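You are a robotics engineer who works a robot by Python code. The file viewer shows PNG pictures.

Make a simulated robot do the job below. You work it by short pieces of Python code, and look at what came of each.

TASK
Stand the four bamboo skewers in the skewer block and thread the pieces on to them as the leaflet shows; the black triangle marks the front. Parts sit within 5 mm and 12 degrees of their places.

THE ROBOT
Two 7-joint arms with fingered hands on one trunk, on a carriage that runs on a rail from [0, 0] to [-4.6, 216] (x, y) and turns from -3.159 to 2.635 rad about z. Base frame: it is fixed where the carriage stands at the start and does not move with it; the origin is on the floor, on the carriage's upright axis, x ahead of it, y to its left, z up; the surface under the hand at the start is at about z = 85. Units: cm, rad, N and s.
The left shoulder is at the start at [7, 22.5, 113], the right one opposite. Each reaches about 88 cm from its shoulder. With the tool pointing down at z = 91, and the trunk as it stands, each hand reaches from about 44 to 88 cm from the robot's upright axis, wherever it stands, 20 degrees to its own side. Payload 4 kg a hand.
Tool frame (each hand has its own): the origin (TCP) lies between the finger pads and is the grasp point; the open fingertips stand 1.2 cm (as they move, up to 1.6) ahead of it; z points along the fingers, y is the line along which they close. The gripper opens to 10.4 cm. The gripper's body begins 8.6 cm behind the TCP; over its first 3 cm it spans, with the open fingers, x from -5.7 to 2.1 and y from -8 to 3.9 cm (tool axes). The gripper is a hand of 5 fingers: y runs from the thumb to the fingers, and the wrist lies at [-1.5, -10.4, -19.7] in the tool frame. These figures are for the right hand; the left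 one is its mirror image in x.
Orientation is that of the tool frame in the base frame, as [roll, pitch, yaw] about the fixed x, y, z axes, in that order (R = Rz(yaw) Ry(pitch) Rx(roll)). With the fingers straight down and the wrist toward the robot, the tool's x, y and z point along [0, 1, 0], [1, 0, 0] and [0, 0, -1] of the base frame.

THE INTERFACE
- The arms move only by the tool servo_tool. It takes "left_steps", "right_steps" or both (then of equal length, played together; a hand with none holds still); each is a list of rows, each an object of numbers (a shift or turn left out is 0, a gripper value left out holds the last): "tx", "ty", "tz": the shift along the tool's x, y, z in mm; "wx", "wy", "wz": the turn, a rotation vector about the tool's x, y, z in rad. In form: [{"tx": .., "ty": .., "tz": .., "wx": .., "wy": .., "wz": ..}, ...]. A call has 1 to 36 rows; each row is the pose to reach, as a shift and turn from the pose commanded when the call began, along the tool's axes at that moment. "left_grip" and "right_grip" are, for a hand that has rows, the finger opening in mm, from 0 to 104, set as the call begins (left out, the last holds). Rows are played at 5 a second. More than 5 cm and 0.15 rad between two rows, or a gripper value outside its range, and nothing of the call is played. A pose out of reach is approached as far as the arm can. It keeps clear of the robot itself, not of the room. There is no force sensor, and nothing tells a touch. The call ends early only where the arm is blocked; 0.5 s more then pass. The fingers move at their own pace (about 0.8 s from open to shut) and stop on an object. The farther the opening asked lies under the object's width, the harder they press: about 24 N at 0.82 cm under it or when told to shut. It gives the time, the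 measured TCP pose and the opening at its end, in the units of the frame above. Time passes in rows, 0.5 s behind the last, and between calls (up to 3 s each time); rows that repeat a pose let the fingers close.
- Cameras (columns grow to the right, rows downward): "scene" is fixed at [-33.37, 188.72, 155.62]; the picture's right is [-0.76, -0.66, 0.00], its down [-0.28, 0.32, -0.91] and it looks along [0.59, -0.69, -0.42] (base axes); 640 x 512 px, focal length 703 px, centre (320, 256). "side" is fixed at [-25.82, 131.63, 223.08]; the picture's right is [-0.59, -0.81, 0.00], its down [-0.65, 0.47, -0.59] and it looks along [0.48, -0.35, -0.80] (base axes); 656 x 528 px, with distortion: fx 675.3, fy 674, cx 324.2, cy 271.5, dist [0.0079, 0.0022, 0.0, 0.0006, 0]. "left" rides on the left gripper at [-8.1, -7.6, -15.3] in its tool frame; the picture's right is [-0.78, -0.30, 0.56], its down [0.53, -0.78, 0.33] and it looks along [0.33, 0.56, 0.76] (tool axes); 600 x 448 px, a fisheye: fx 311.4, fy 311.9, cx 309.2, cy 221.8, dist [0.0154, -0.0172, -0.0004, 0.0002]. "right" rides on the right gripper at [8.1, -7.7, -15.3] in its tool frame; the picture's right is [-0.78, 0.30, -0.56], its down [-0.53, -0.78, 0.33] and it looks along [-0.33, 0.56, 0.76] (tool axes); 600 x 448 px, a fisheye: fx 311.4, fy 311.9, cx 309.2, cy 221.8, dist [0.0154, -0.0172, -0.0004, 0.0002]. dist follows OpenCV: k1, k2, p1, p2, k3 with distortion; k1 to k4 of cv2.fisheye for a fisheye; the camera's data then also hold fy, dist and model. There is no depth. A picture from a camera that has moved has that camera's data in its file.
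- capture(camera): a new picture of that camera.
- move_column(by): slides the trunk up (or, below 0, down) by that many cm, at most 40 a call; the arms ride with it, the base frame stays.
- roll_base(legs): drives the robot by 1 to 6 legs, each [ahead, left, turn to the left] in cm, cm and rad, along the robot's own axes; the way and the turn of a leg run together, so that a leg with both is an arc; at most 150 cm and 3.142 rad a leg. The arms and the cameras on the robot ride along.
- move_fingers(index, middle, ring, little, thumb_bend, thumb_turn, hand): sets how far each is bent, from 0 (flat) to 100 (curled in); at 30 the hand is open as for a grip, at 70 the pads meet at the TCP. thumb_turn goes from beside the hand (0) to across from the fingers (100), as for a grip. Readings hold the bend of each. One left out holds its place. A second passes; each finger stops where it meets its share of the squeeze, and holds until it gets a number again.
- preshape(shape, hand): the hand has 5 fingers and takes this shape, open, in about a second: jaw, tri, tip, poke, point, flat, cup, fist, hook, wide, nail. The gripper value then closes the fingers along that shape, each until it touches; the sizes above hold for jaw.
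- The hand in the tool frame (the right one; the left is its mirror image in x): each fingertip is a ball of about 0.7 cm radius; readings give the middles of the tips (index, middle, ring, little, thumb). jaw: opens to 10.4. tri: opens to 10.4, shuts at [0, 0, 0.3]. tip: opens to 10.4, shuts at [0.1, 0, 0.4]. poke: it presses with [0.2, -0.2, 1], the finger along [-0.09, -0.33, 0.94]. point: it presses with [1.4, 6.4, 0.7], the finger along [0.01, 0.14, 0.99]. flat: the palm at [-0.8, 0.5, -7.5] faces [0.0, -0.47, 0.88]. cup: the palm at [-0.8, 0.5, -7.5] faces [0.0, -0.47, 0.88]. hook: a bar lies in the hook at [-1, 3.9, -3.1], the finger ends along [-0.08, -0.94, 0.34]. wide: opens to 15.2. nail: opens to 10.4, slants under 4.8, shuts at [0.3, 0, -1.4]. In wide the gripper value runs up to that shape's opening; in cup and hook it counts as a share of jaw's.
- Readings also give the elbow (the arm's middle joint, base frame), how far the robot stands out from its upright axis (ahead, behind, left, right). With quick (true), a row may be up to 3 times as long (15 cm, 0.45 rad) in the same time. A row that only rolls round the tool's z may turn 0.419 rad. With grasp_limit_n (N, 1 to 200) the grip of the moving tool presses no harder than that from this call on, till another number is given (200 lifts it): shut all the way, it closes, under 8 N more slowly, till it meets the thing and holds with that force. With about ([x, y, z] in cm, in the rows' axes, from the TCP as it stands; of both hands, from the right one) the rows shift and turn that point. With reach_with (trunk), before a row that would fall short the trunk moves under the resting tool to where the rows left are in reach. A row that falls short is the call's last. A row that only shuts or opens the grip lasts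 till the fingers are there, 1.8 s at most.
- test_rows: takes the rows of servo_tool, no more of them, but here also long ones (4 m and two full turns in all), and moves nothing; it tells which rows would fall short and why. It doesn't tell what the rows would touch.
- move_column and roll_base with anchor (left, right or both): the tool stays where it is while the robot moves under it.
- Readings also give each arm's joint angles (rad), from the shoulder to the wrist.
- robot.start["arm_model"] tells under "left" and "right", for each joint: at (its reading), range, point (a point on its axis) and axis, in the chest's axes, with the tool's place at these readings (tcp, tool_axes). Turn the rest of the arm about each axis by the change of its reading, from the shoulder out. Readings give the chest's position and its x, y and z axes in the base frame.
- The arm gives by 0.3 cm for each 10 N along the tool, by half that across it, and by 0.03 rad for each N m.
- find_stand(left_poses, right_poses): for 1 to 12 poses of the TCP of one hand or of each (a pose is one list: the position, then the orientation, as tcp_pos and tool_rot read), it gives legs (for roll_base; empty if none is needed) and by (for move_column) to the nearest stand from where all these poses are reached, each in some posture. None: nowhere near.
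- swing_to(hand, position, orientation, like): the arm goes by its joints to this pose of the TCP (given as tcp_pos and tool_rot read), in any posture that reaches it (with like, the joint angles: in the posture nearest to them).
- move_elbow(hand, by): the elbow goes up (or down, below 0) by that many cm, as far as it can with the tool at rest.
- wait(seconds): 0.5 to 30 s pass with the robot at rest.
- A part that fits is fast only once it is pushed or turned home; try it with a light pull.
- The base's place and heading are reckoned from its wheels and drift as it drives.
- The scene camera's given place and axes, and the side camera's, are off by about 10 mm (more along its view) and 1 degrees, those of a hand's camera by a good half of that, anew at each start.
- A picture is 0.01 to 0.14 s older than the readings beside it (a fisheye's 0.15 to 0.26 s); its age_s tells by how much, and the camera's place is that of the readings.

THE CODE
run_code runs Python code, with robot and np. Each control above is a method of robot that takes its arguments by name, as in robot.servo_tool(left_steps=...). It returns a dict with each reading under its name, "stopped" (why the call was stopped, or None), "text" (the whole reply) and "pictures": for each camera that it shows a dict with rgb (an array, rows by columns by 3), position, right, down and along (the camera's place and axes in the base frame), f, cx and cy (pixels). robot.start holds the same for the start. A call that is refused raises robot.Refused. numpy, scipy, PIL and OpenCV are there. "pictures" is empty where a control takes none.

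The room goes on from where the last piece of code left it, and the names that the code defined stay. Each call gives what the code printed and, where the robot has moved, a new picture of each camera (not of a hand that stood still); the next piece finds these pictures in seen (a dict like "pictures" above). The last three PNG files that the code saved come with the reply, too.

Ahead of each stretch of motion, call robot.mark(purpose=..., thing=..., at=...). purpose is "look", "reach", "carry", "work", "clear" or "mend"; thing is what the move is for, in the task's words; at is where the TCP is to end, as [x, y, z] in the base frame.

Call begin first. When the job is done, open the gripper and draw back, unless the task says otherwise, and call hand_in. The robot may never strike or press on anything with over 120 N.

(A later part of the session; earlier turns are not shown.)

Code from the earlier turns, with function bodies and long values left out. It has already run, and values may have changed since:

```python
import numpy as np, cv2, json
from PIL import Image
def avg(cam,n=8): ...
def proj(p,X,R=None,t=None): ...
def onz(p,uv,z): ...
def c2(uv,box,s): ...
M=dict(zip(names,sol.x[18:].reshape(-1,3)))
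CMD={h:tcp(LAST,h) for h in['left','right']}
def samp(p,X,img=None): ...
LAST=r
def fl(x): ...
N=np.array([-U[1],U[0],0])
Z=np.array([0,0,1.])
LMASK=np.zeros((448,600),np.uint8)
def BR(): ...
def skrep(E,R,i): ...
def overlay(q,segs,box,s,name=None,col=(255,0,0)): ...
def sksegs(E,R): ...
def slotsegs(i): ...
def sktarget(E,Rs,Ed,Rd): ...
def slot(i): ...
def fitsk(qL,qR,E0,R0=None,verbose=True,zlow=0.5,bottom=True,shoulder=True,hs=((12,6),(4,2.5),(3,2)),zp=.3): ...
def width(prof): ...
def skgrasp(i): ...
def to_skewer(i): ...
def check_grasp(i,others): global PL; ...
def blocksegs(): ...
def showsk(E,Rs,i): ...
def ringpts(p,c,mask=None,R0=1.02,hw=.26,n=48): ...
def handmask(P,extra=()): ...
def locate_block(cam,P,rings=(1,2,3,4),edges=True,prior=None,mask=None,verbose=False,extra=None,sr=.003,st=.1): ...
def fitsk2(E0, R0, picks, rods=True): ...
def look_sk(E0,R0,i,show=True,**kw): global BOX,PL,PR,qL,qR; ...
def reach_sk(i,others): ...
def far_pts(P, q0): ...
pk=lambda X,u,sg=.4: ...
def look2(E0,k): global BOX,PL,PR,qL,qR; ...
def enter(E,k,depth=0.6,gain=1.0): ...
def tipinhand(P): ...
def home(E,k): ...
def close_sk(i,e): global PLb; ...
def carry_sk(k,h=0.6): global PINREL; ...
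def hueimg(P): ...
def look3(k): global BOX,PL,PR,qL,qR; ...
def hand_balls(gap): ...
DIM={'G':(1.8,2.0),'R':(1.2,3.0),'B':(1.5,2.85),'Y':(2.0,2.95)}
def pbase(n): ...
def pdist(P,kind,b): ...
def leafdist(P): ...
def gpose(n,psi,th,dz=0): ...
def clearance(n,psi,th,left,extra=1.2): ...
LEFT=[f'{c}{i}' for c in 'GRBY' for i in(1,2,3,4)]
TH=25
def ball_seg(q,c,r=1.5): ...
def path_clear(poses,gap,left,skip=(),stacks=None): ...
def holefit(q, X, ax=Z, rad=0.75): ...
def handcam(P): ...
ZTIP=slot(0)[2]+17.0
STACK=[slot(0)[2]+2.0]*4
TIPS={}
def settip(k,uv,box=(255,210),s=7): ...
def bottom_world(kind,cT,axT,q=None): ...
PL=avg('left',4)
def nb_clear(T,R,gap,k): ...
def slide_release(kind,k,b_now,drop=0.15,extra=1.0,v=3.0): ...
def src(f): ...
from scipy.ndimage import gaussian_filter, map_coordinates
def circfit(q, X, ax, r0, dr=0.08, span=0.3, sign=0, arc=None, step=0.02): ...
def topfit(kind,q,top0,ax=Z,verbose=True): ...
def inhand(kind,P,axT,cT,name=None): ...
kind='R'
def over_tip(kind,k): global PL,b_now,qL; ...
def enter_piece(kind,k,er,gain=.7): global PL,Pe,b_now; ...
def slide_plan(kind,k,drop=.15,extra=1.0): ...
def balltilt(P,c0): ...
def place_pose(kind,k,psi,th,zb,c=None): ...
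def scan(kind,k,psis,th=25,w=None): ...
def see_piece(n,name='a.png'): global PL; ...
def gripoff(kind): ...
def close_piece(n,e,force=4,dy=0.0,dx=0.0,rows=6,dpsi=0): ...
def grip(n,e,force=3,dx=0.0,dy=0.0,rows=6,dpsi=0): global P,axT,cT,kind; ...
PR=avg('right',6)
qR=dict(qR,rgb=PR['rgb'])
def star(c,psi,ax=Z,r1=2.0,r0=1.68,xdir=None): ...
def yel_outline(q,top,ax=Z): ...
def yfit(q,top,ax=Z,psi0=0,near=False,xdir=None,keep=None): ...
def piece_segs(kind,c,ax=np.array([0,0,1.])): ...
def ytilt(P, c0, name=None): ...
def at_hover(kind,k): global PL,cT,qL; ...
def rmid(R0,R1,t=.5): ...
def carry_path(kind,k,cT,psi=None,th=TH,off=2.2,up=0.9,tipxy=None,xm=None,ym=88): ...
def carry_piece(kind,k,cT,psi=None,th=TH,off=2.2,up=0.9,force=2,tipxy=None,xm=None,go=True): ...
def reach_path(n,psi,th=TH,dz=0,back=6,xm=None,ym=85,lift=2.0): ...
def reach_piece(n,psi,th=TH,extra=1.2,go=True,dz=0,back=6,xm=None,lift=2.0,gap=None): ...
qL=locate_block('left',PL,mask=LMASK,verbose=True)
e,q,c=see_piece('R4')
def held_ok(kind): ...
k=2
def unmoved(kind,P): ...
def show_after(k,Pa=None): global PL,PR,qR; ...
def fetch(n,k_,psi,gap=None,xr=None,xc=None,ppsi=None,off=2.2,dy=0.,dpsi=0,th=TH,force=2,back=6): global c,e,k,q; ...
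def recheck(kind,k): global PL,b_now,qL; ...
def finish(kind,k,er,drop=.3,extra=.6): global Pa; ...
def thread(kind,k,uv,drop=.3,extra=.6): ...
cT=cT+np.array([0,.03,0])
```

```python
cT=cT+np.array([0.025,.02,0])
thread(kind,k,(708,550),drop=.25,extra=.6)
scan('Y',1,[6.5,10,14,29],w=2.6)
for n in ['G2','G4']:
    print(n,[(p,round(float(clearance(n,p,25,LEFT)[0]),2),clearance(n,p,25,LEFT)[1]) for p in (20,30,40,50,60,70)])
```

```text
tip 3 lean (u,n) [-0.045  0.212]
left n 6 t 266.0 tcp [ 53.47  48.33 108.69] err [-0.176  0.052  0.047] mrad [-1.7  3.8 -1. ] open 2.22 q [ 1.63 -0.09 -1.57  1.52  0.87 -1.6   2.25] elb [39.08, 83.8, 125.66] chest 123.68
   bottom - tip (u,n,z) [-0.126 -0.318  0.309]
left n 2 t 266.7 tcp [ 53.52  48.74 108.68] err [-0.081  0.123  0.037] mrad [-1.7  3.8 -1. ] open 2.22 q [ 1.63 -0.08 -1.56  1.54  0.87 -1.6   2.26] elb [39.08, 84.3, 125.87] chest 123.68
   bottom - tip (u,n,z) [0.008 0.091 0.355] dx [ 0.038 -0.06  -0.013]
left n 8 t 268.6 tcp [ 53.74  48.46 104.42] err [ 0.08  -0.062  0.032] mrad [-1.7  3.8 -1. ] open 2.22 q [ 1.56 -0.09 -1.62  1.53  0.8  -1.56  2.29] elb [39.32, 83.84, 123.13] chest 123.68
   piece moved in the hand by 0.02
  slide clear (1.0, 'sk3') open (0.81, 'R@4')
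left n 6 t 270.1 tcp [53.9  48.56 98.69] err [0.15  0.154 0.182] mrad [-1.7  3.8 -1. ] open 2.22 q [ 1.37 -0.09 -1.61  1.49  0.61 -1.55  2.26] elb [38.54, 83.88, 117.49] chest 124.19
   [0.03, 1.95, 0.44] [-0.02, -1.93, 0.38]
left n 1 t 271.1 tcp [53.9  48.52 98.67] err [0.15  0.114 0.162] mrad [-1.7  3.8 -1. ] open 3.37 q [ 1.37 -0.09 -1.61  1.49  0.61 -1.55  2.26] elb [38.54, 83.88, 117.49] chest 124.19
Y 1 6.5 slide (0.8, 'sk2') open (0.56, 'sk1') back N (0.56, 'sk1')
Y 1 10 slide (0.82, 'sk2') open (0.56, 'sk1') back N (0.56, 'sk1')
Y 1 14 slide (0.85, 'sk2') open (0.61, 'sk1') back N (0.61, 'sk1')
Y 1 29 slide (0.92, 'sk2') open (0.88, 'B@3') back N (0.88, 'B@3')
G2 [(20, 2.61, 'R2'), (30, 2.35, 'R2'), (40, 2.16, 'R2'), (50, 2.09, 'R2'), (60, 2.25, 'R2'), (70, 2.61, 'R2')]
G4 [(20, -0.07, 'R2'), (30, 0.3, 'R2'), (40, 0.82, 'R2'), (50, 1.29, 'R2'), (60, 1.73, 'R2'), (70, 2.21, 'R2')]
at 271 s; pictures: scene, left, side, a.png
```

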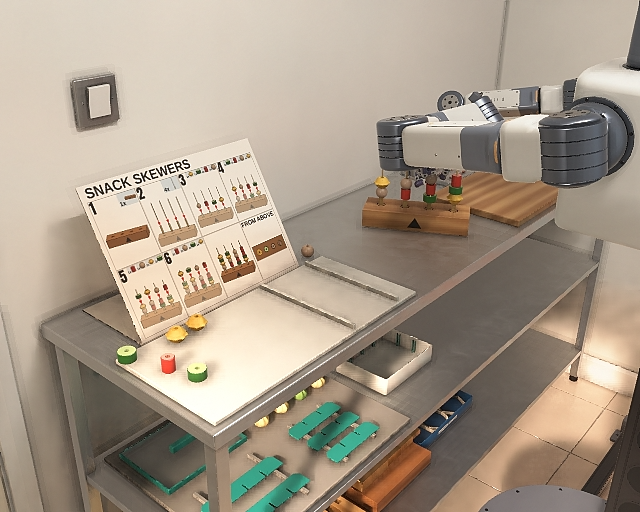

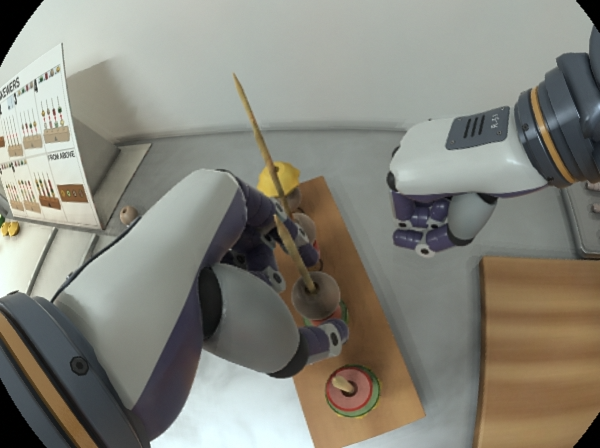

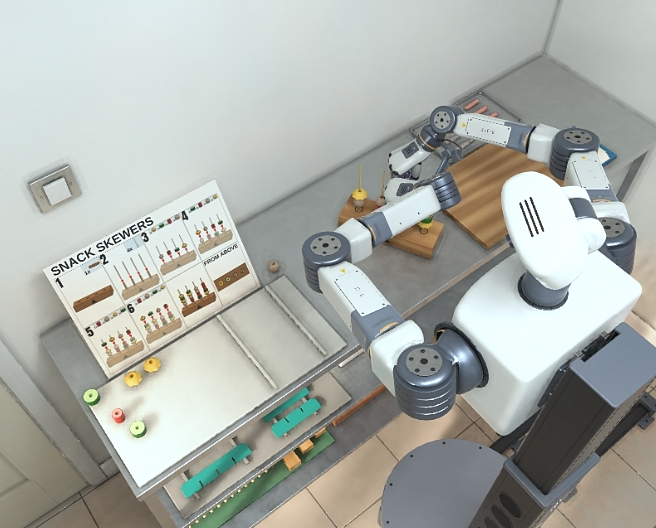

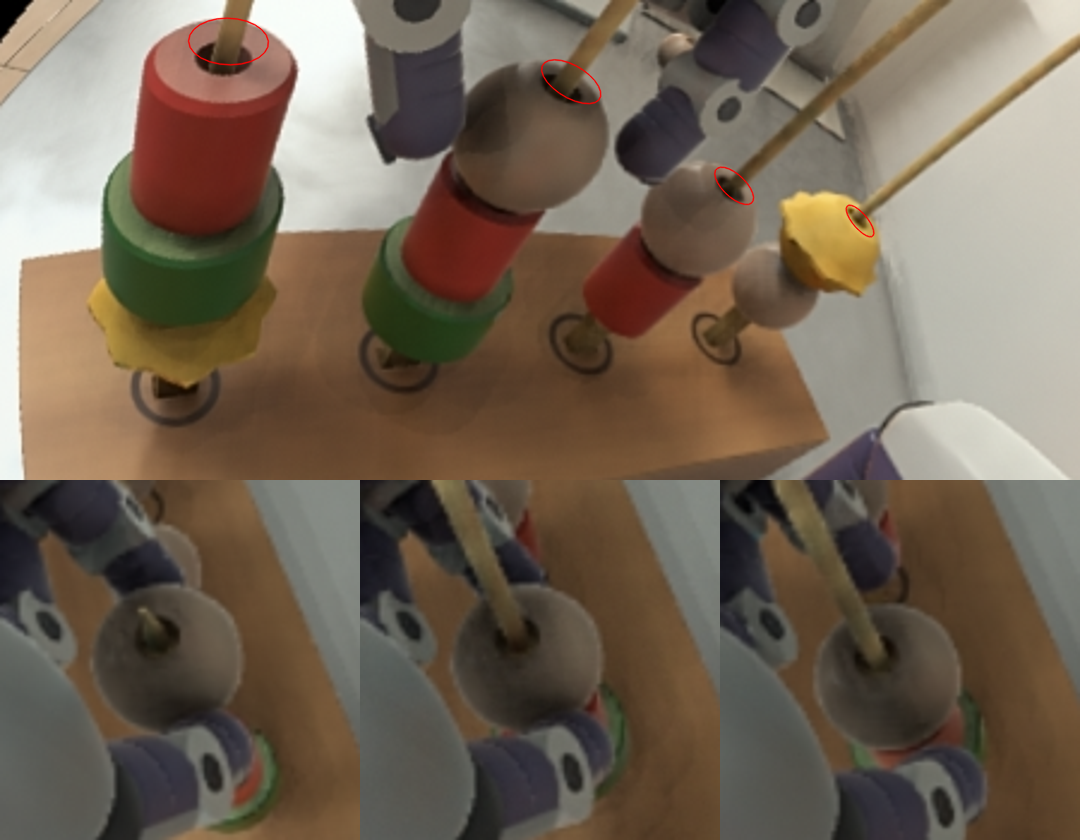

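```python
cl=nb_clear(*CMD['left'],4.3,2); print(cl)
if cl[0]>.2:
    fetch('G4',0,46,gap=4.3,off=2.4,dy=.08)
```

```text
(0.46, 'R@4')
G4 25 every row is in reach clear (1.17, 'R2') own (0.43, 'G4') block [(0.57, 'B@3'), (2.62, 'B@3'), (5.88, 'B@3'), (9.0, '')]
left n 25 t 276.4 tcp [ 45.05 129.77  87.3 ] err [-0.01   0.034  0.111] mrad [-2.8  1.8 -1.2] open 4.14 q [ 1.08  1.61 -1.72  1.48  1.24 -0.2   1.16] elb [5.88, 122.53, 122.94] chest 123.77
   hole r 0.42 sc 2.50 vs blob [ 0.03 -0.06  0.  ] | rim r 1.59 sc 2.94 d [-0.02  0.02  0.  ]
  moved from map [-0.008  0.019  0.   ] centre - pin (y,x0,z) [ 0.025  0.04  -0.287]
left n 6 t 278.6 tcp [ 45.06 129.79  87.27] err [0.025 0.023 0.153] mrad [-2.8  0.4 -1.7] open 2.71 q [ 1.08  1.61 -1.72  1.48  1.25 -0.2   1.16] elb [5.88, 122.53, 122.94] chest 123.77
  shift [-0.025  0.031 -0.072] tips [ 0.01  1.87  0.41 -0.06 -2.26  0.36] gap 4.13
   hole r 0.42 sc 2.41 vs blob [-0.07 -0.04  0.03] | rim r 1.58 sc 2.96 d [ 0.04 -0.01 -0.02]
   in hand (y,x0,ax) [-0.078  0.024 -0.215]
   held ok 2.71
23 every row is in reach clear (2.16, 'R2')
left n 23 t 283.6 tcp [ 63.2   56.54 109.  ] err [ 0.081  0.028 -0.052] mrad [0.9 3.2 1.9] open 2.64 q [ 1.57  0.1  -1.5   1.42  0.82 -1.44  2.  ] elb [39.36, 90.25, 123.96] chest 124.03
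  tips [-0.04  2.03  0.36  0.02 -2.27  0.26]
   hole r 0.41 sc 2.89 vs blob [-0.01 -0.03  0.  ] | rim r 1.58 sc 2.90 d [ 0.02  0.01 -0.01]
   in hand (y,x0,ax) [ 0.014  0.029 -0.215]
   creep [ 0.004  0.093 -0.002]
 edge 4 0.13 edge 14 0.14 edge 10 -0.13 edge 20 -0.01 edge 9 -0.01
   left [ 2.49   1.329  2.034 -0.038  0.085  0.081] 2.4
   expected tip px [721.847 564.96 ] axis [ 0.004 -0.005  1.   ]
at 284 s; pictures: scene, left, side, a.png, b.png
```

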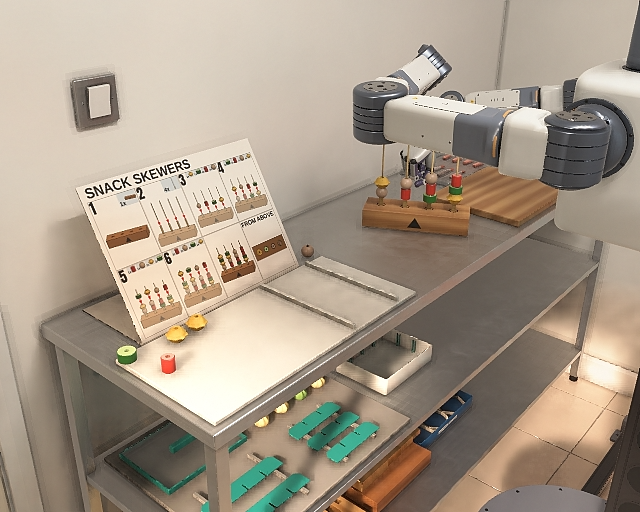

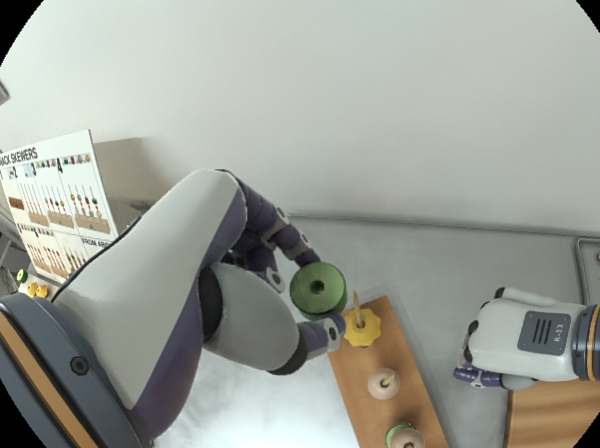

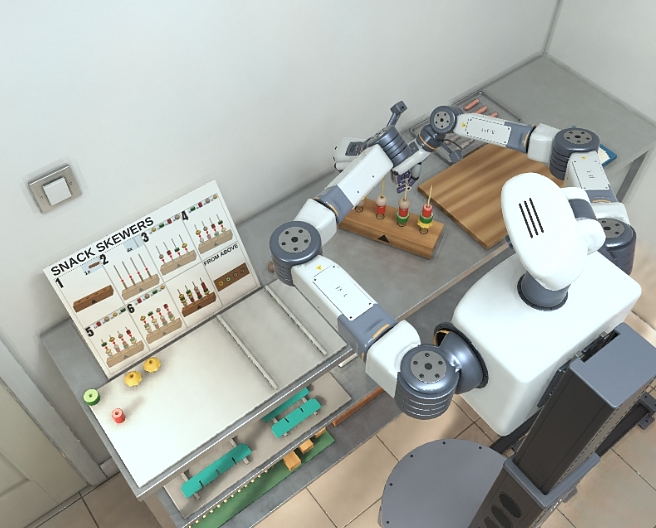

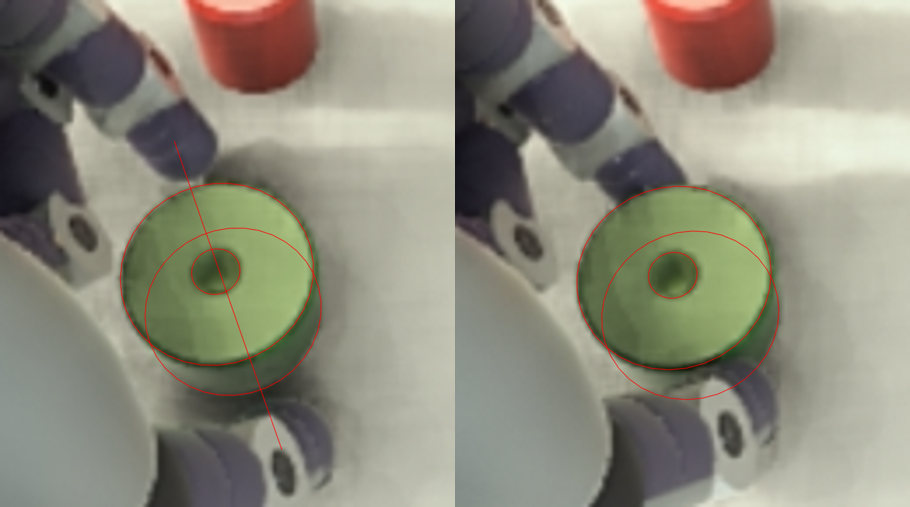

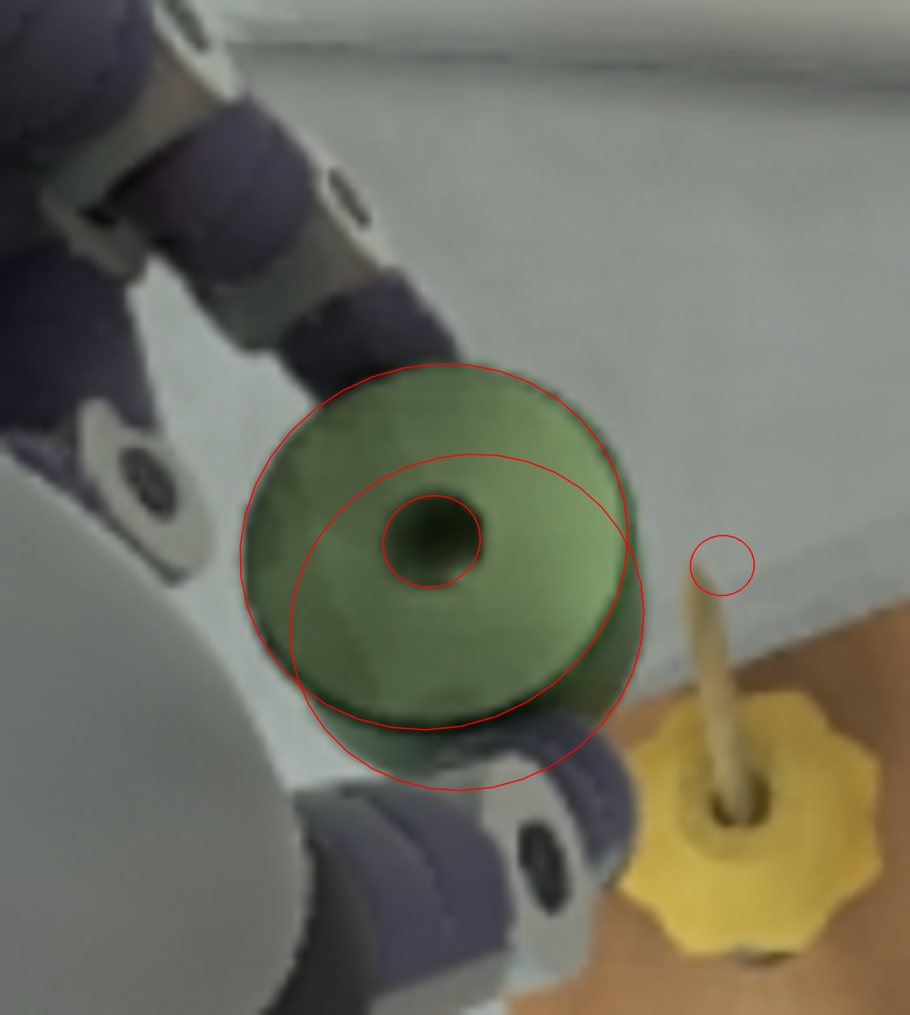

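```python
thread(kind,k,(695,566),drop=.25,extra=.7)
scan('Y',1,[6.5,10,14,29],w=2.9)
```

```text
tip 1 lean (u,n) [-0.072  0.32 ]
left n 5 t 284.8 tcp [ 64.16  54.8  108.5 ] err [-0.025  0.16  -0.032] mrad [ 0.6 -0.3  2.2] open 2.64 q [ 1.56  0.04 -1.5   1.33  0.81 -1.42  1.98] elb [39.4, 87.88, 123.66] chest 124.03
   bottom - tip (u,n,z) [0.022 0.095 0.454]
left n 7 t 286.4 tcp [ 64.32  54.58 104.81] err [0.074 0.053 0.002] mrad [ 0.6 -0.3  2.2] open 2.64 q [ 1.51  0.04 -1.55  1.33  0.77 -1.38  2.01] elb [39.49, 88.26, 122.19] chest 124.22
   piece moved in the hand by 0.06
  slide clear (1.17, 'sk1') open (1.17, 'sk1')
left n 6 t 287.8 tcp [64.41 54.37 98.73] err [0.028 0.014 0.132] mrad [ 0.6 -0.3  2.2] open 2.64 q [ 1.42  0.02 -1.61  1.28  0.69 -1.3   2.06] elb [39.04, 87.69, 119.01] chest 124.16
   [-0.04, 2.03, 0.36] [0.02, -2.27, 0.26]
left n 1 t 289.2 tcp [64.48 54.41 98.66] err [0.098 0.054 0.062] mrad [ 0.6 -0.3  2.2] open 3.67 q [ 1.42  0.02 -1.61  1.28  0.69 -1.3   2.06] elb [38.86, 87.44, 118.88] chest 124.16
Y 1 6.5 slide (0.88, 'sk1') open (0.57, 'sk1') back N (0.54, 'sk1')
Y 1 10 slide (0.89, 'sk1') open (0.54, 'sk1') back N (0.54, 'sk1')
Y 1 14 slide (0.93, 'sk1') open (0.56, 'sk1') back N (0.56, 'sk1')
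Y 1 29 slide (1.07, 'sk2') open (0.74, 'B@3') back N (0.74, 'B@3')
at 289 s; pictures: scene, left, side, a.png
```

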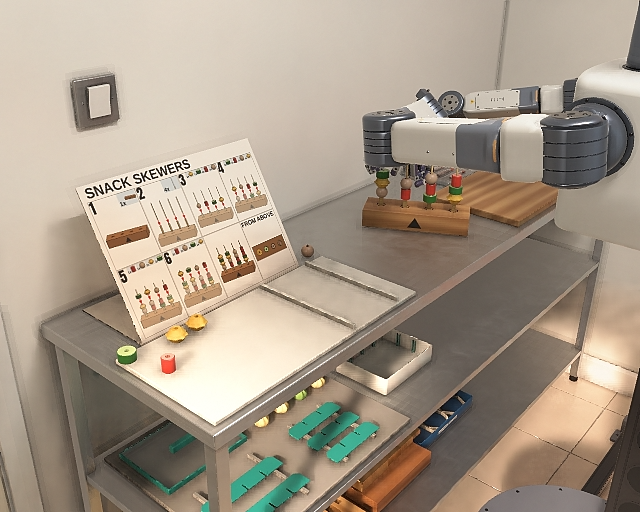

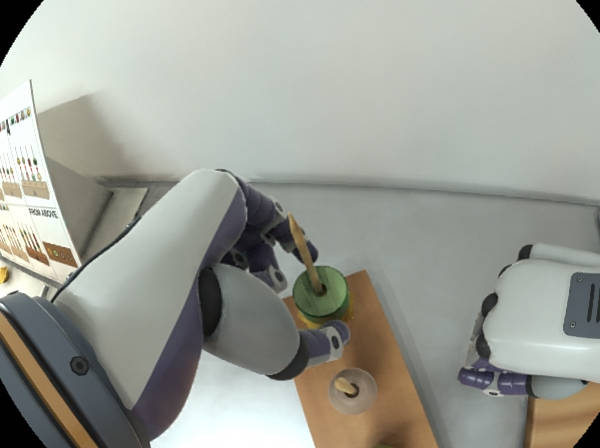

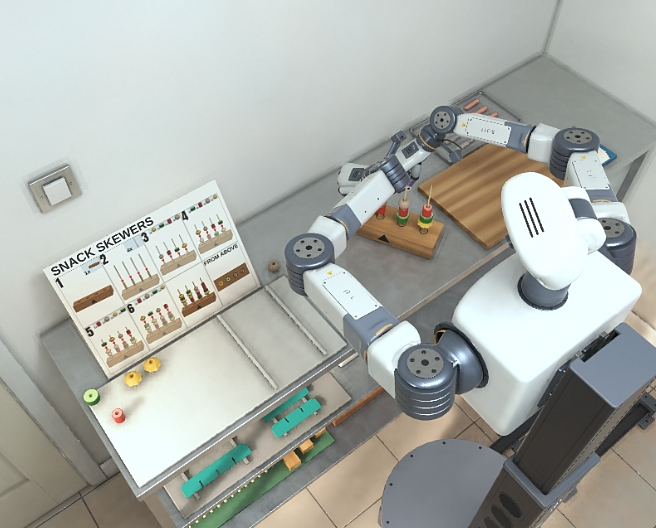

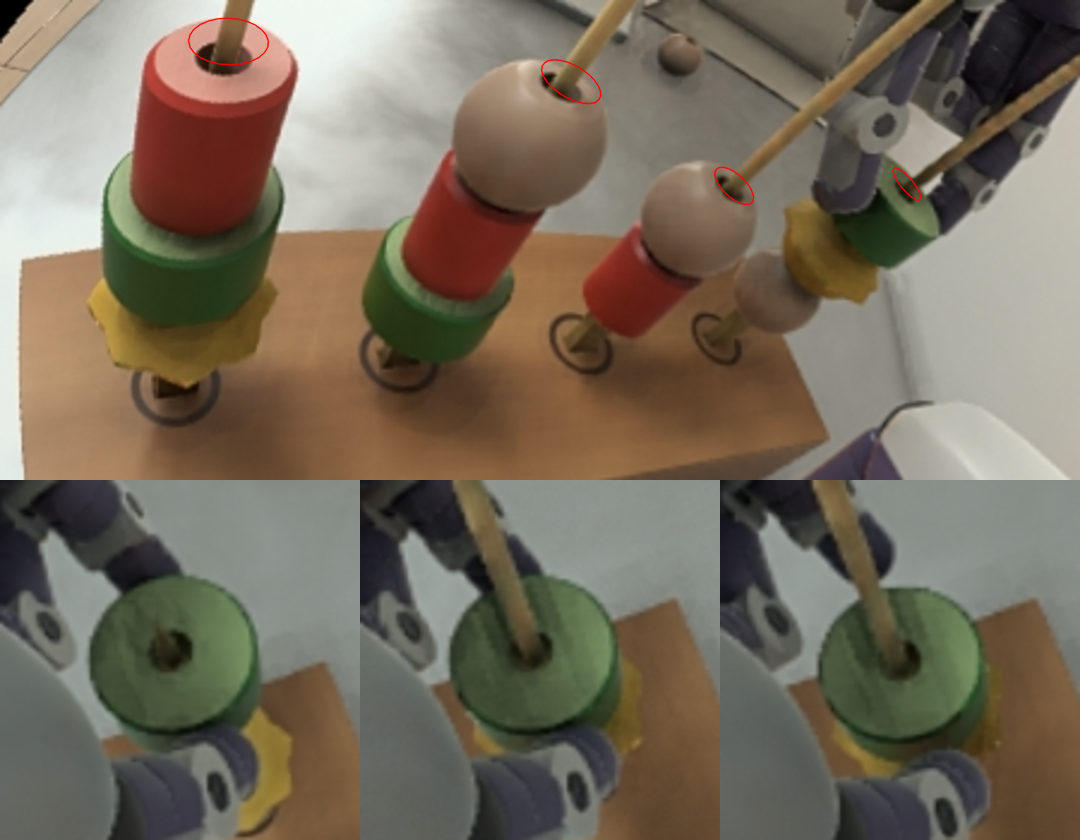

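```python
def fetch(n,k_,psi,gap=None,xr=None,xc=None,ppsi=None,off=2.2,dy=0.,dpsi=0,th=TH,force=2,back=6):
    global k,e,q,c
    reach_piece(n,psi,xm=xr,gap=gap,th=th,back=back); e,q,c=see_piece(n); k=k_
    if np.linalg.norm(e)>.5: print('   look first'); return
    if n[0]=='Y':
        x,co=yfit(q,c+DIM['Y'][1]/2*Z); d=(x[3]-psi)%45-22.5; print('   lobes',x,co,'turn',d)
        if abs(d)>10 or co>.06: print('   look first'); return
        dpsi=np.clip(d,-7,7) if abs(d)>3 else 0
    rows=6 if LAST['left_opening']-{'R':1.68,'B':2.05,'Y':2.35,'G':2.5}[n[0]]<2.2 else 7
    grip(n,e,force=3,dy=dy,rows=rows,dpsi=dpsi)
    i1=np.array(Image.open('a.png').resize((455,507))); i2=np.array(Image.open('b.png').resize((455,507))); Image.fromarray(np.hstack([i1,i2])).save('a.png')
    if held_ok(kind):
        carry_piece(kind,k,cT,psi=ppsi,tipxy=TIPS[k],xm=xc,off=off,force=force); at_hover(kind,k)
cl=nb_clear(*CMD['left'],4.7,0); print(cl)
if cl[0]>.2:
    fetch('Y2',1,22,gap=4.7,ppsi=10,off=2.6,force=2.5,dy=.1)
```

```text
(1.17, 'sk1')
Y2 22 every row is in reach clear (1.56, 'leaf') own (0.23, 'Y2') block [(0.78, 'G@1'), (2.6, 'G@1'), (5.85, 'G@1'), (9.0, '')]
left n 22 t 293.9 tcp [ 56.59 125.1   87.39] err [ 0.154  0.06  -0.159] mrad [ 0.5 -0.4  2.5] open 4.42 q [ 1.08  1.26 -1.54  1.03  2.3  -0.48 -0.2 ] elb [15.96, 120.82, 118.48] chest 124.18
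   hole r 0.37 sc 2.51 vs blob [ 0.03 -0.    0.  ]
  moved from map [-0.021 -0.088  0.   ] centre - pin (y,x0,z) [-0.146 -0.083  0.139]
   lobes [1.212 1.861 0.097 1.132] 0.009538149542791379 turn 1.6322906925507112
left n 6 t 295.3 tcp [ 56.35 125.06  87.63] err [0.018 0.151 0.002] mrad [ 0.5 -0.4  2.5] open 2.4 q [ 1.08  1.27 -1.54  1.04  2.29 -0.47 -0.19] elb [15.61, 120.79, 118.61] chest 124.18
  shift [-0.104 -0.132  0.079] tips [-0.03  1.82  0.44  0.01 -2.28  0.34] gap 4.1
   hole r 0.41 sc 2.74 vs blob [-0.01  0.03  0.01]
   in hand (y,x0,ax) [-0.284  0.003  0.06 ]
   held ok 2.4
23 every row is in reach clear (2.63, 'sk2')
left n 23 t 300.3 tcp [ 58.38  53.22 109.25] err [-0.015 -0.09   0.148] mrad [ 3.5 -0.8  2.3] open 2.59 q [ 1.62  0.15 -1.57  1.57  0.93 -1.24  1.85] elb [38.96, 92.37, 125.8] chest 124.14
  tips [-0.03  1.82  0.44  0.04 -2.17  0.33]
   hole r 0.40 sc 2.99 vs blob [-0.06  0.03  0.03]
   in hand (y,x0,ax) [-0.145  0.042  0.06 ]
   creep [ 0.036  0.139 -0.017]
   rim - hole-based centre (y,x0) [ 0.064 -0.049] r 2.0 lobes from tool y 36.6 cost 0.074
 ring2 17 0.16 edge 15 0.19 edge 7 0.16 edge 20 -0.17 edge 20 0.05 edge 11 -0.17
   left [-0.782  0.563  1.705 -0.016 -0.027 -0.031] 4.14
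   expected tip px [692.753 525.216] axis [-0.002 -0.002  1.   ]
at 300 s; pictures: scene, left, side, a.png, b.png
```

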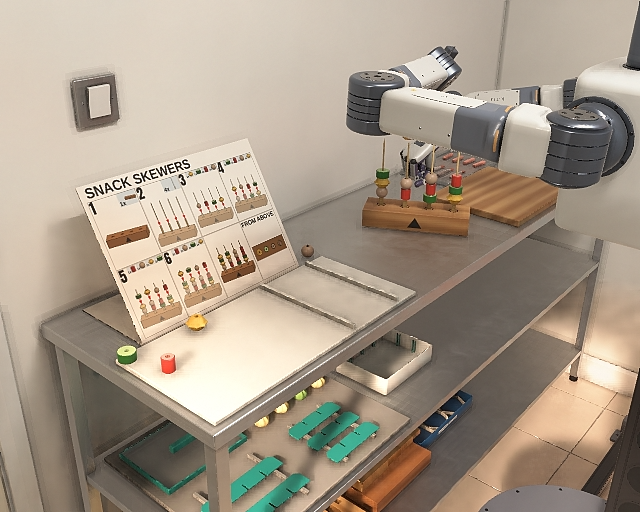

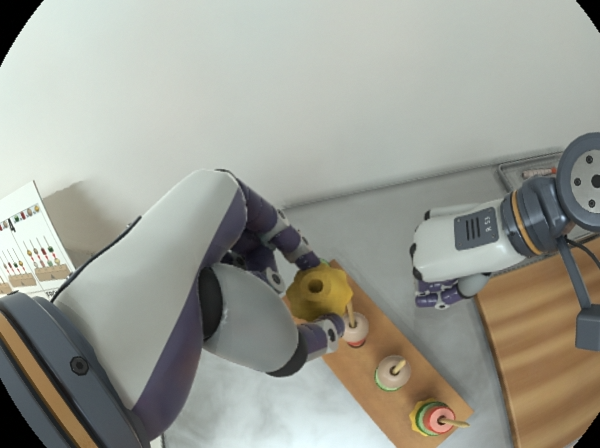

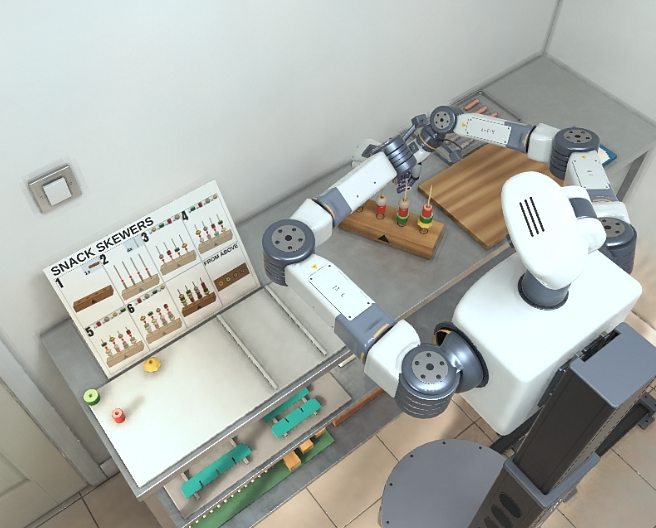

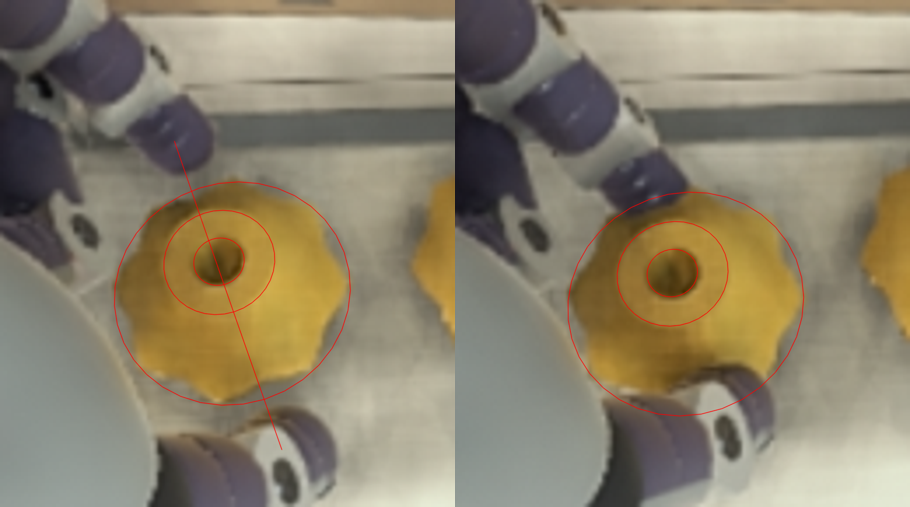

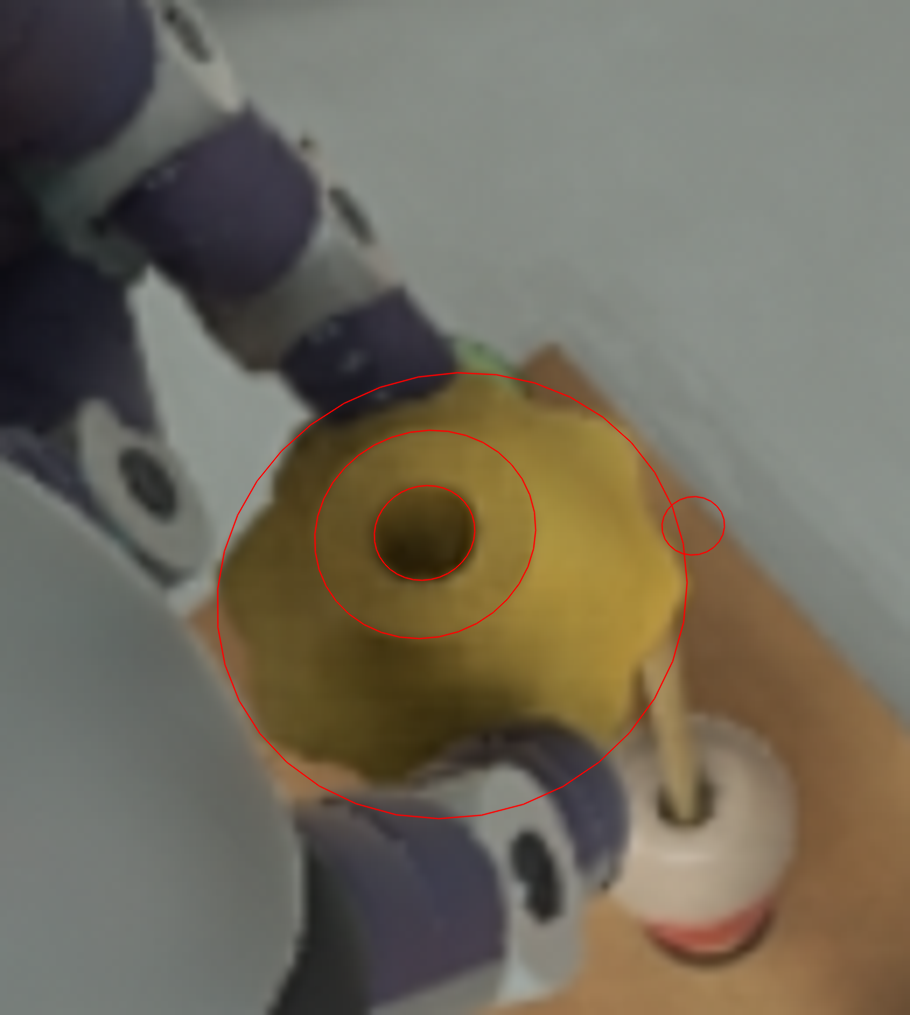

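```python
qe=locate_block('left',Pe,mask=LMASK,verbose=True)
an=np.linspace(0,2*np.pi,25); uvc=proj(qe,np.r_[slot(1)[:2],ZTIP])[0]; print(uvc)
box=(int(uvc[0])-30,int(uvc[1])-30,int(uvc[0])+30,int(uvc[1])+30); print(box)
i1=overlay(qe,[np.r_[slot(1)[:2],ZTIP]+.55*np.c_[np.cos(an),np.sin(an),0*an]],box,10)
PRn=avg('right',4)
i2=np.hstack([np.array(Image.fromarray(P_['rgb']).crop((320,0,440,90)).resize((400,300),Image.BICUBIC)) for P_ in (PR,)]); i3=np.array(Image.fromarray(PRn['rgb']).crop((320,0,440,90)).resize((400,300),Image.BICUBIC))
Image.fromarray(np.hstack([i1,np.vstack([i2,i3])])).save('a.png')
```

```text
ring1 12 0.22 edge 12 0.18 edge 8 -0.1 edge 20 0.04 edge 5 -0.01
   left [ 1.552 -0.208  0.04   0.017  0.047  0.067] 3.15
[354.15  383.372]
(324, 353, 384, 413)
at 300 s; pictures: a.png
```

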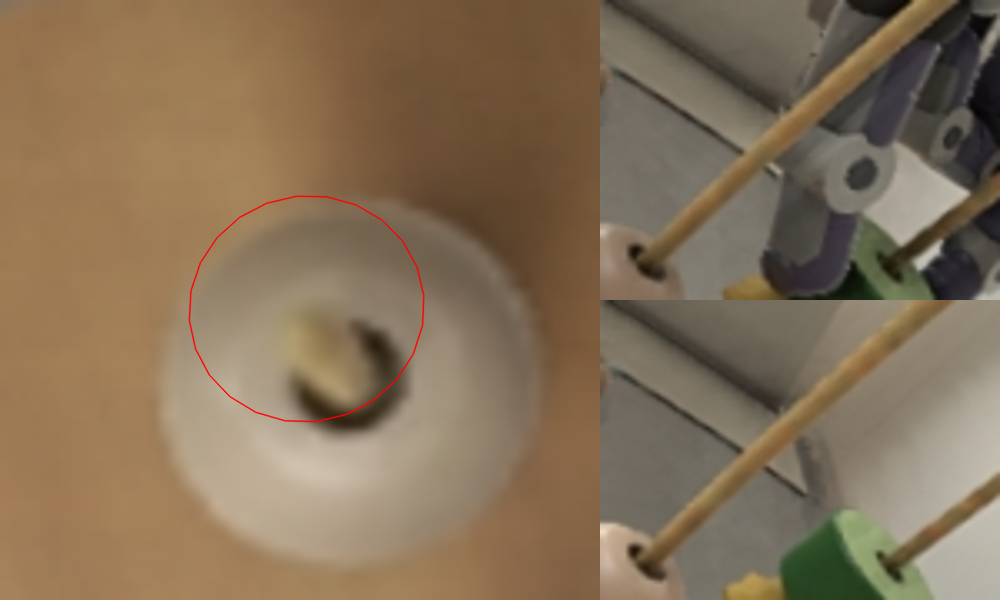

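```python
X=onz(qe,c2((298,323),box[:2],10),ZTIP); print((BR().T@(X-slot(1)))[:2]); TIPS[1]=X
base=slot(1)-1.5*Z
def shaft_resid(q_,X,z0,z1):
    out=[]
    for z in np.linspace(z0,z1,8):
        p=base+(X-base)*(z-base[2])/(X[2]-base[2]); v=p-q_['position']; n_=np.cross(v,Z); n_/=np.linalg.norm(n_); o=np.arange(-.5,.501,.02)
        I=samp(q_,p+o[:,None]*n_); s=I[:,1]/(I[:,0]+1) if q_ is qL else (I[:,0]-I[:,2])/(I.sum(1)+1)
        s=s-np.percentile(s,20); w=np.clip(s-.4*s.max(),0,None); out.append((w*o).sum()/w.sum())
    return np.round(out,2),n_
qR=dict(qR,rgb=PRn['rgb']); print(shaft_resid(qR,X,98.5,101.5))
i1=overlay(qL,[[base+(X-base)*.5,X]],(320,270,380,350),9); i2=overlay(qR,[[base+(X-base)*.5,X]],(320,0,420,80),9)
Image.fromarray(np.hstack([i1,i2])).save('a.png')
```

```text
[-0.052  0.06 ]
(array([0.04, 0.04, 0.05, 0.03, 0.06, 0.06, 0.06, 0.05]), array([ 0.899, -0.438,  0.   ]))
at 300 s; pictures: a.png
```

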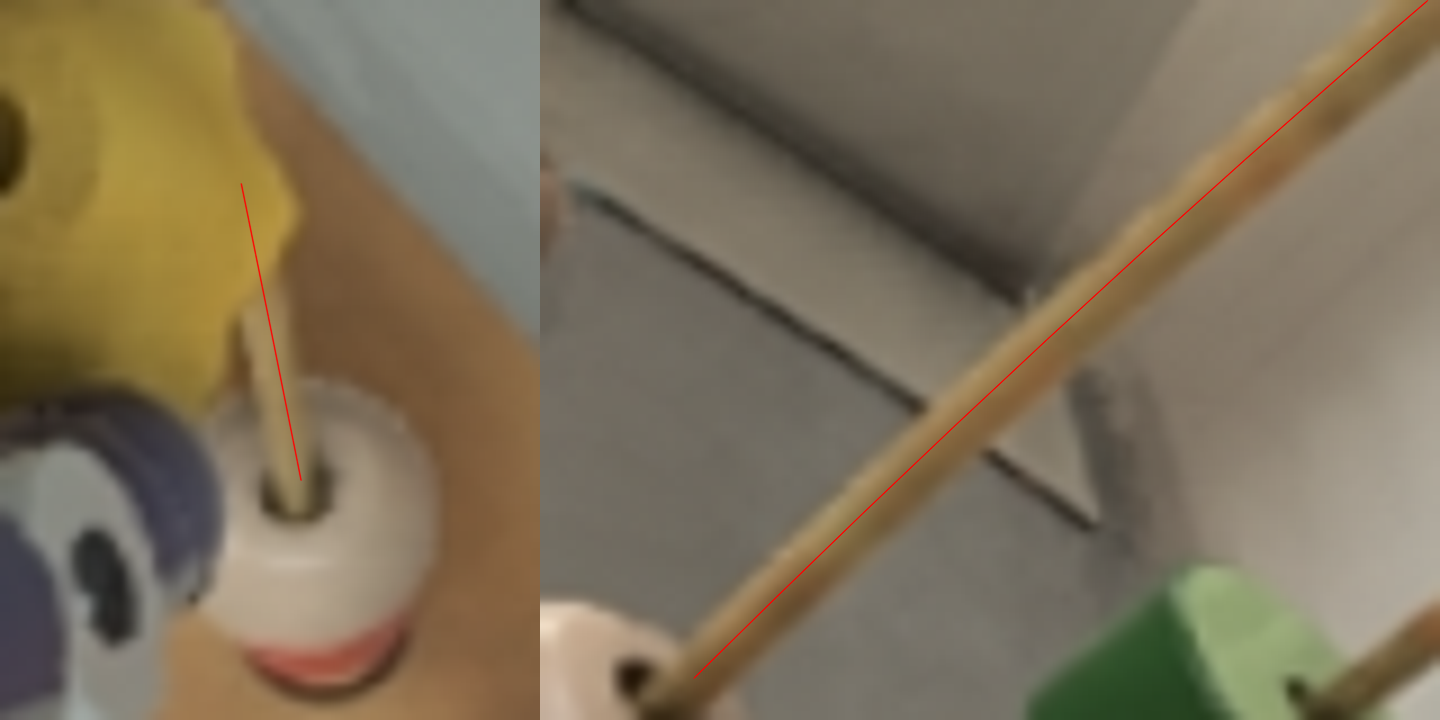

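```python
def yel_outline(q,top,ax=Z):
    im=q['rgb'].astype(float); Yl=(im[...,1]-im[...,2])/(im.sum(2)/3+10)
    c0=proj(q,top-1.3*ax)[0]; pts=[]
    R0=np.linalg.norm(proj(q,top-1.3*ax+2.0*q['right'])[0]-c0)
    for a in np.linspace(0,2*np.pi,96,endpoint=False):
        s=np.arange(.5*R0,1.35*R0,.1); uv=c0+s[:,None]*[np.cos(a),np.sin(a)]; v=map_coordinates(Yl,[uv[:,1],uv[:,0]],order=1)
        th_=(np.median(v[:15])+min(np.median(v[-30:]),.45))/2; i=np.argmax(v<th_)
        if i>0: pts.append(uv[i])
    return np.array(pts)
yx=ytilt(PL,cT)
if np.hypot(*yx[:2])<.1:
    cT=cT+np.array([0,.02,0])
    er=over_tip(kind,k); finish(kind,k,er,drop=.3,extra=.2)
```

```text
rim - hole-based centre (y,x0) [ 0.045 -0.058] r 1.94 lobes from tool y 25.2 cost 0.055
left n 5 t 301.4 tcp [ 59.14  51.65 108.49] err [-0.033 -0.027  0.142] mrad [ 3.8 -2.6  2.2] open 2.52 q [ 1.61  0.1  -1.57  1.5   0.91 -1.23  1.84] elb [39.55, 90.33, 125.26] chest 124.14
   bottom - tip (u,n,z) [0.052 0.21  0.471]
left n 8 t 303.3 tcp [ 59.11  51.51 103.84] err [-0.12  -0.015 -0.117] mrad [-0.2 -2.4  2.8] open 2.52 q [ 1.55  0.1  -1.63  1.5   0.84 -1.18  1.88] elb [39.28, 90.18, 123.2] chest 124.01
   rim - hole-based centre (y,x0) [0.017 0.021] r 1.96 lobes from tool y 25.4 cost 0.077
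   piece moved in the hand by 0.03
  slide clear (0.37, 'sk1') open (0.32, 'sk1')
left n 6 t 304.8 tcp [59.22 51.43 98.77] err [-0.067 -0.018 -0.007] mrad [-0.2 -2.4  2.8] open 2.52 q [ 1.46  0.08 -1.68  1.46  0.75 -1.12  1.92] elb [39.35, 89.97, 120.6] chest 124.21
   [-0.03, 1.82, 0.44] [0.04, -2.17, 0.33]
left n 1 t 306.0 tcp [59.22 51.42 98.77] err [-0.067 -0.028 -0.007] mrad [-0.2 -2.4  2.8] open 4.19 q [ 1.46  0.08 -1.68  1.46  0.75 -1.12  1.92] elb [39.35, 89.97, 120.6] chest 124.21
at 306 s; pictures: scene, left, side, a.png
```

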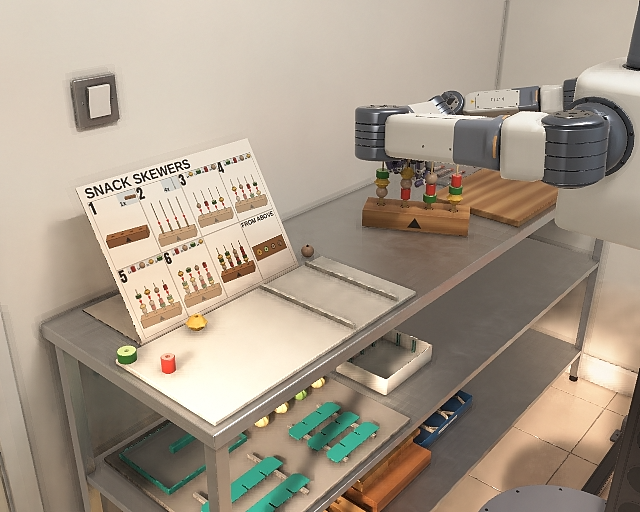

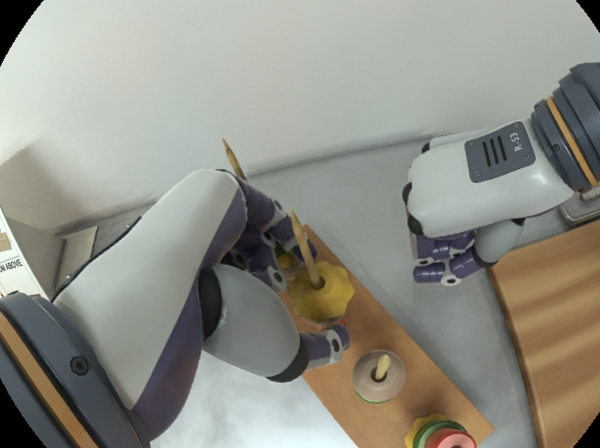

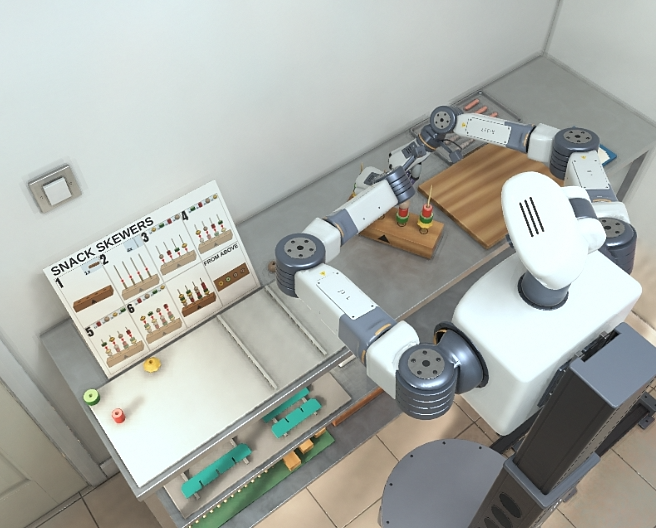

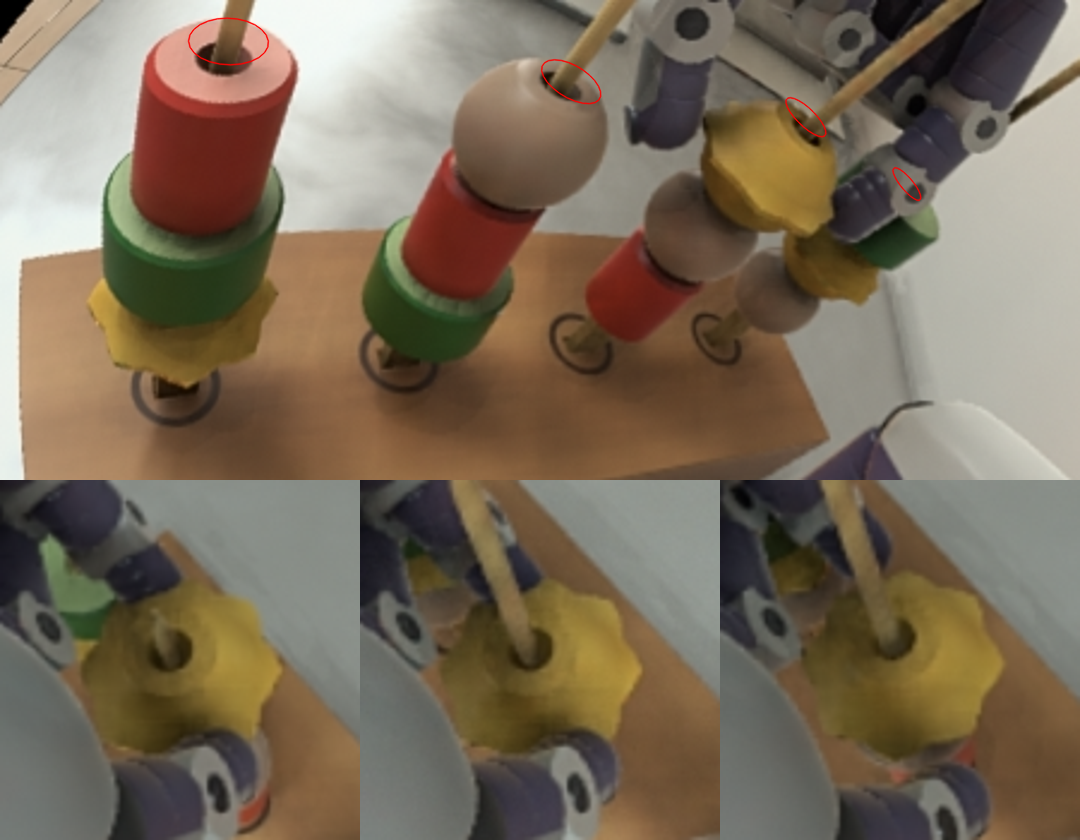

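```python
T,R=CMD['left']; x0=np.cross(Z,R[:,1])
for name,dv in (('x0',x0+Z/3),('mix',(x0+N)/2+Z/3),('x0 steep',x0+Z*.7)):
    print(name,[nb_clear(T+s*dv,R,4.2,-1) for s in (0,.5,1,1.5,2,3,4)])
for n in ['R2','G2','Y1']:
    print(n,[(p,round(float(clearance(n,p,25,LEFT)[0]),2),clearance(n,p,25,LEFT)[1]) for p in (20,30,40,50,60,70)])
for th in (25,15,10):
    print('B4',th,[(p,round(float(clearance('B4',p,th,LEFT)[0]),2)) for p in (0,15,29,40,55,70,90)])
print(STACK,M['B4'])
```

```text
x0 [(-0.11, 'Y@2'), (-0.08, 'Y@2'), (0.04, 'Y@2'), (0.24, 'Y@2'), (0.5, 'G@1'), (0.76, 'G@1'), (1.31, 'G@1')]
mix [(-0.11, 'Y@2'), (-0.0, 'Y@2'), (0.09, 'Y@2'), (0.21, 'Y@2'), (0.42, 'Y@2'), (1.05, 'Y@2'), (1.77, 'G@1')]
x0 steep [(-0.11, 'Y@2'), (-0.08, 'Y@2'), (0.1, 'Y@2'), (0.28, 'sk1'), (0.56, 'sk1'), (1.32, 'sk1'), (2.05, 'sk1')]
R2 [(20, 2.98, 'G2'), (30, 3.21, 'G2'), (40, 3.56, 'G2'), (50, 3.94, 'G2'), (60, 4.28, 'G2'), (70, 4.65, 'G2')]
G2 [(20, 2.61, 'R2'), (30, 2.35, 'R2'), (40, 2.16, 'R2'), (50, 2.09, 'R2'), (60, 2.25, 'R2'), (70, 2.61, 'R2')]
Y1 [(20, 0.94, 'leaf'), (30, 1.14, 'leaf'), (40, 1.41, 'leaf'), (50, 1.75, 'leaf'), (60, 2.14, 'leaf'), (70, 2.58, 'leaf')]
B4 25 [(0, -1.34), (15, -1.01), (29, -0.8), (40, -0.36), (55, 0.47), (70, 0.31), (90, 1.03)]
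B4 15 [(0, -1.62), (15, -1.07), (29, -0.35), (40, 0.06), (55, 0.8), (70, 0.61), (90, 0.75)]
B4 10 [(0, -1.5), (15, -0.91), (29, -0.01), (40, 0.29), (55, 0.91), (70, 0.82), (90, 0.64)]
[np.float64(98.89332892612897), np.float64(99.87332892612896), np.float64(99.22332892612896), np.float64(99.32332892612897)] [64.499 81.64  86.208]
at 306 s; pictures: none, as the robot has not moved
```

```python
fetch('R2',3,35,gap=4.2,xc=50,ppsi=33,dy=.05)
```

```text
R2 25 every row is in reach clear (3.13, 'G2') own (0.8, 'R2') block [(0.02, 'Y@2'), (1.18, 'G@1'), (4.22, 'G@1'), (7.85, 'G@1')]
left n 25 t 311.4 tcp [ 50.17 131.94  87.69] err [0.027 0.203 0.101] mrad [4.7 2.6 0.6] open 4.19 q [ 1.22  1.43 -1.81  1.13  2.4  -0.33 -0.11] elb [11.31, 122.01, 121.47] chest 124.17
   hole r 0.40 sc 2.23 vs blob [ 0.03 -0.01  0.  ] | rim r 1.16 sc 2.87 d [-0.04 -0.02  0.  ]
  moved from map [-0.123 -0.044  0.   ] centre - pin (y,x0,z) [-0.18  -0.058 -0.171]
left n 7 t 313.1 tcp [ 50.02 131.8   87.54] err [0.032 0.243 0.022] mrad [4.7 2.6 0.6] open 1.76 q [ 1.22  1.44 -1.82  1.14  2.39 -0.32 -0.1 ] elb [11.0, 122.07, 121.56] chest 124.17
  shift [-0.155 -0.18  -0.071] tips [ 0.04  1.65  0.38  0.02 -1.82  0.27] gap 3.4699999999999998
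   hole r 0.41 sc 2.44 vs blob [-0.07  0.01  0.03] | rim r 1.16 sc 2.87 d [-0.   -0.07  0.  ]
   in hand (y,x0,ax) [-0.04   0.024 -0.1  ]
   held ok 1.76
25 every row is in reach clear (2.42, 'sk4')
left n 25 t 318.5 tcp [ 47.66  47.26 109.48] err [-0.146  0.117  0.028] mrad [-0.5 -4.2 -0.2] open 1.38 q [ 1.67 -0.17 -1.58  1.63  0.93 -1.74  2.46] elb [38.33, 81.42, 127.44] chest 124.25
  tips [-0.06  1.6   0.51  0.   -1.82  0.48]
   hole r 0.37 sc 2.84 vs blob [-0.02  0.04  0.01] | rim r 1.08 sc 2.74 d [ 0.08 -0.01 -0.04]
   in hand (y,x0,ax) [-0.054 -0.072 -0.1  ]
   creep [-0.087 -0.014  0.041]
 ring2 11 0.07 edge 5 0.3 edge 20 0.0 edge 20 -0.0 edge 14 0.08
   left [-2.351  1.699 -0.092 -0.018 -0.047 -0.008] 3.43
   expected tip px [707.649 584.654] axis [0.    0.002 1.   ]
at 319 s; pictures: scene, left, side, a.png, b.png
```

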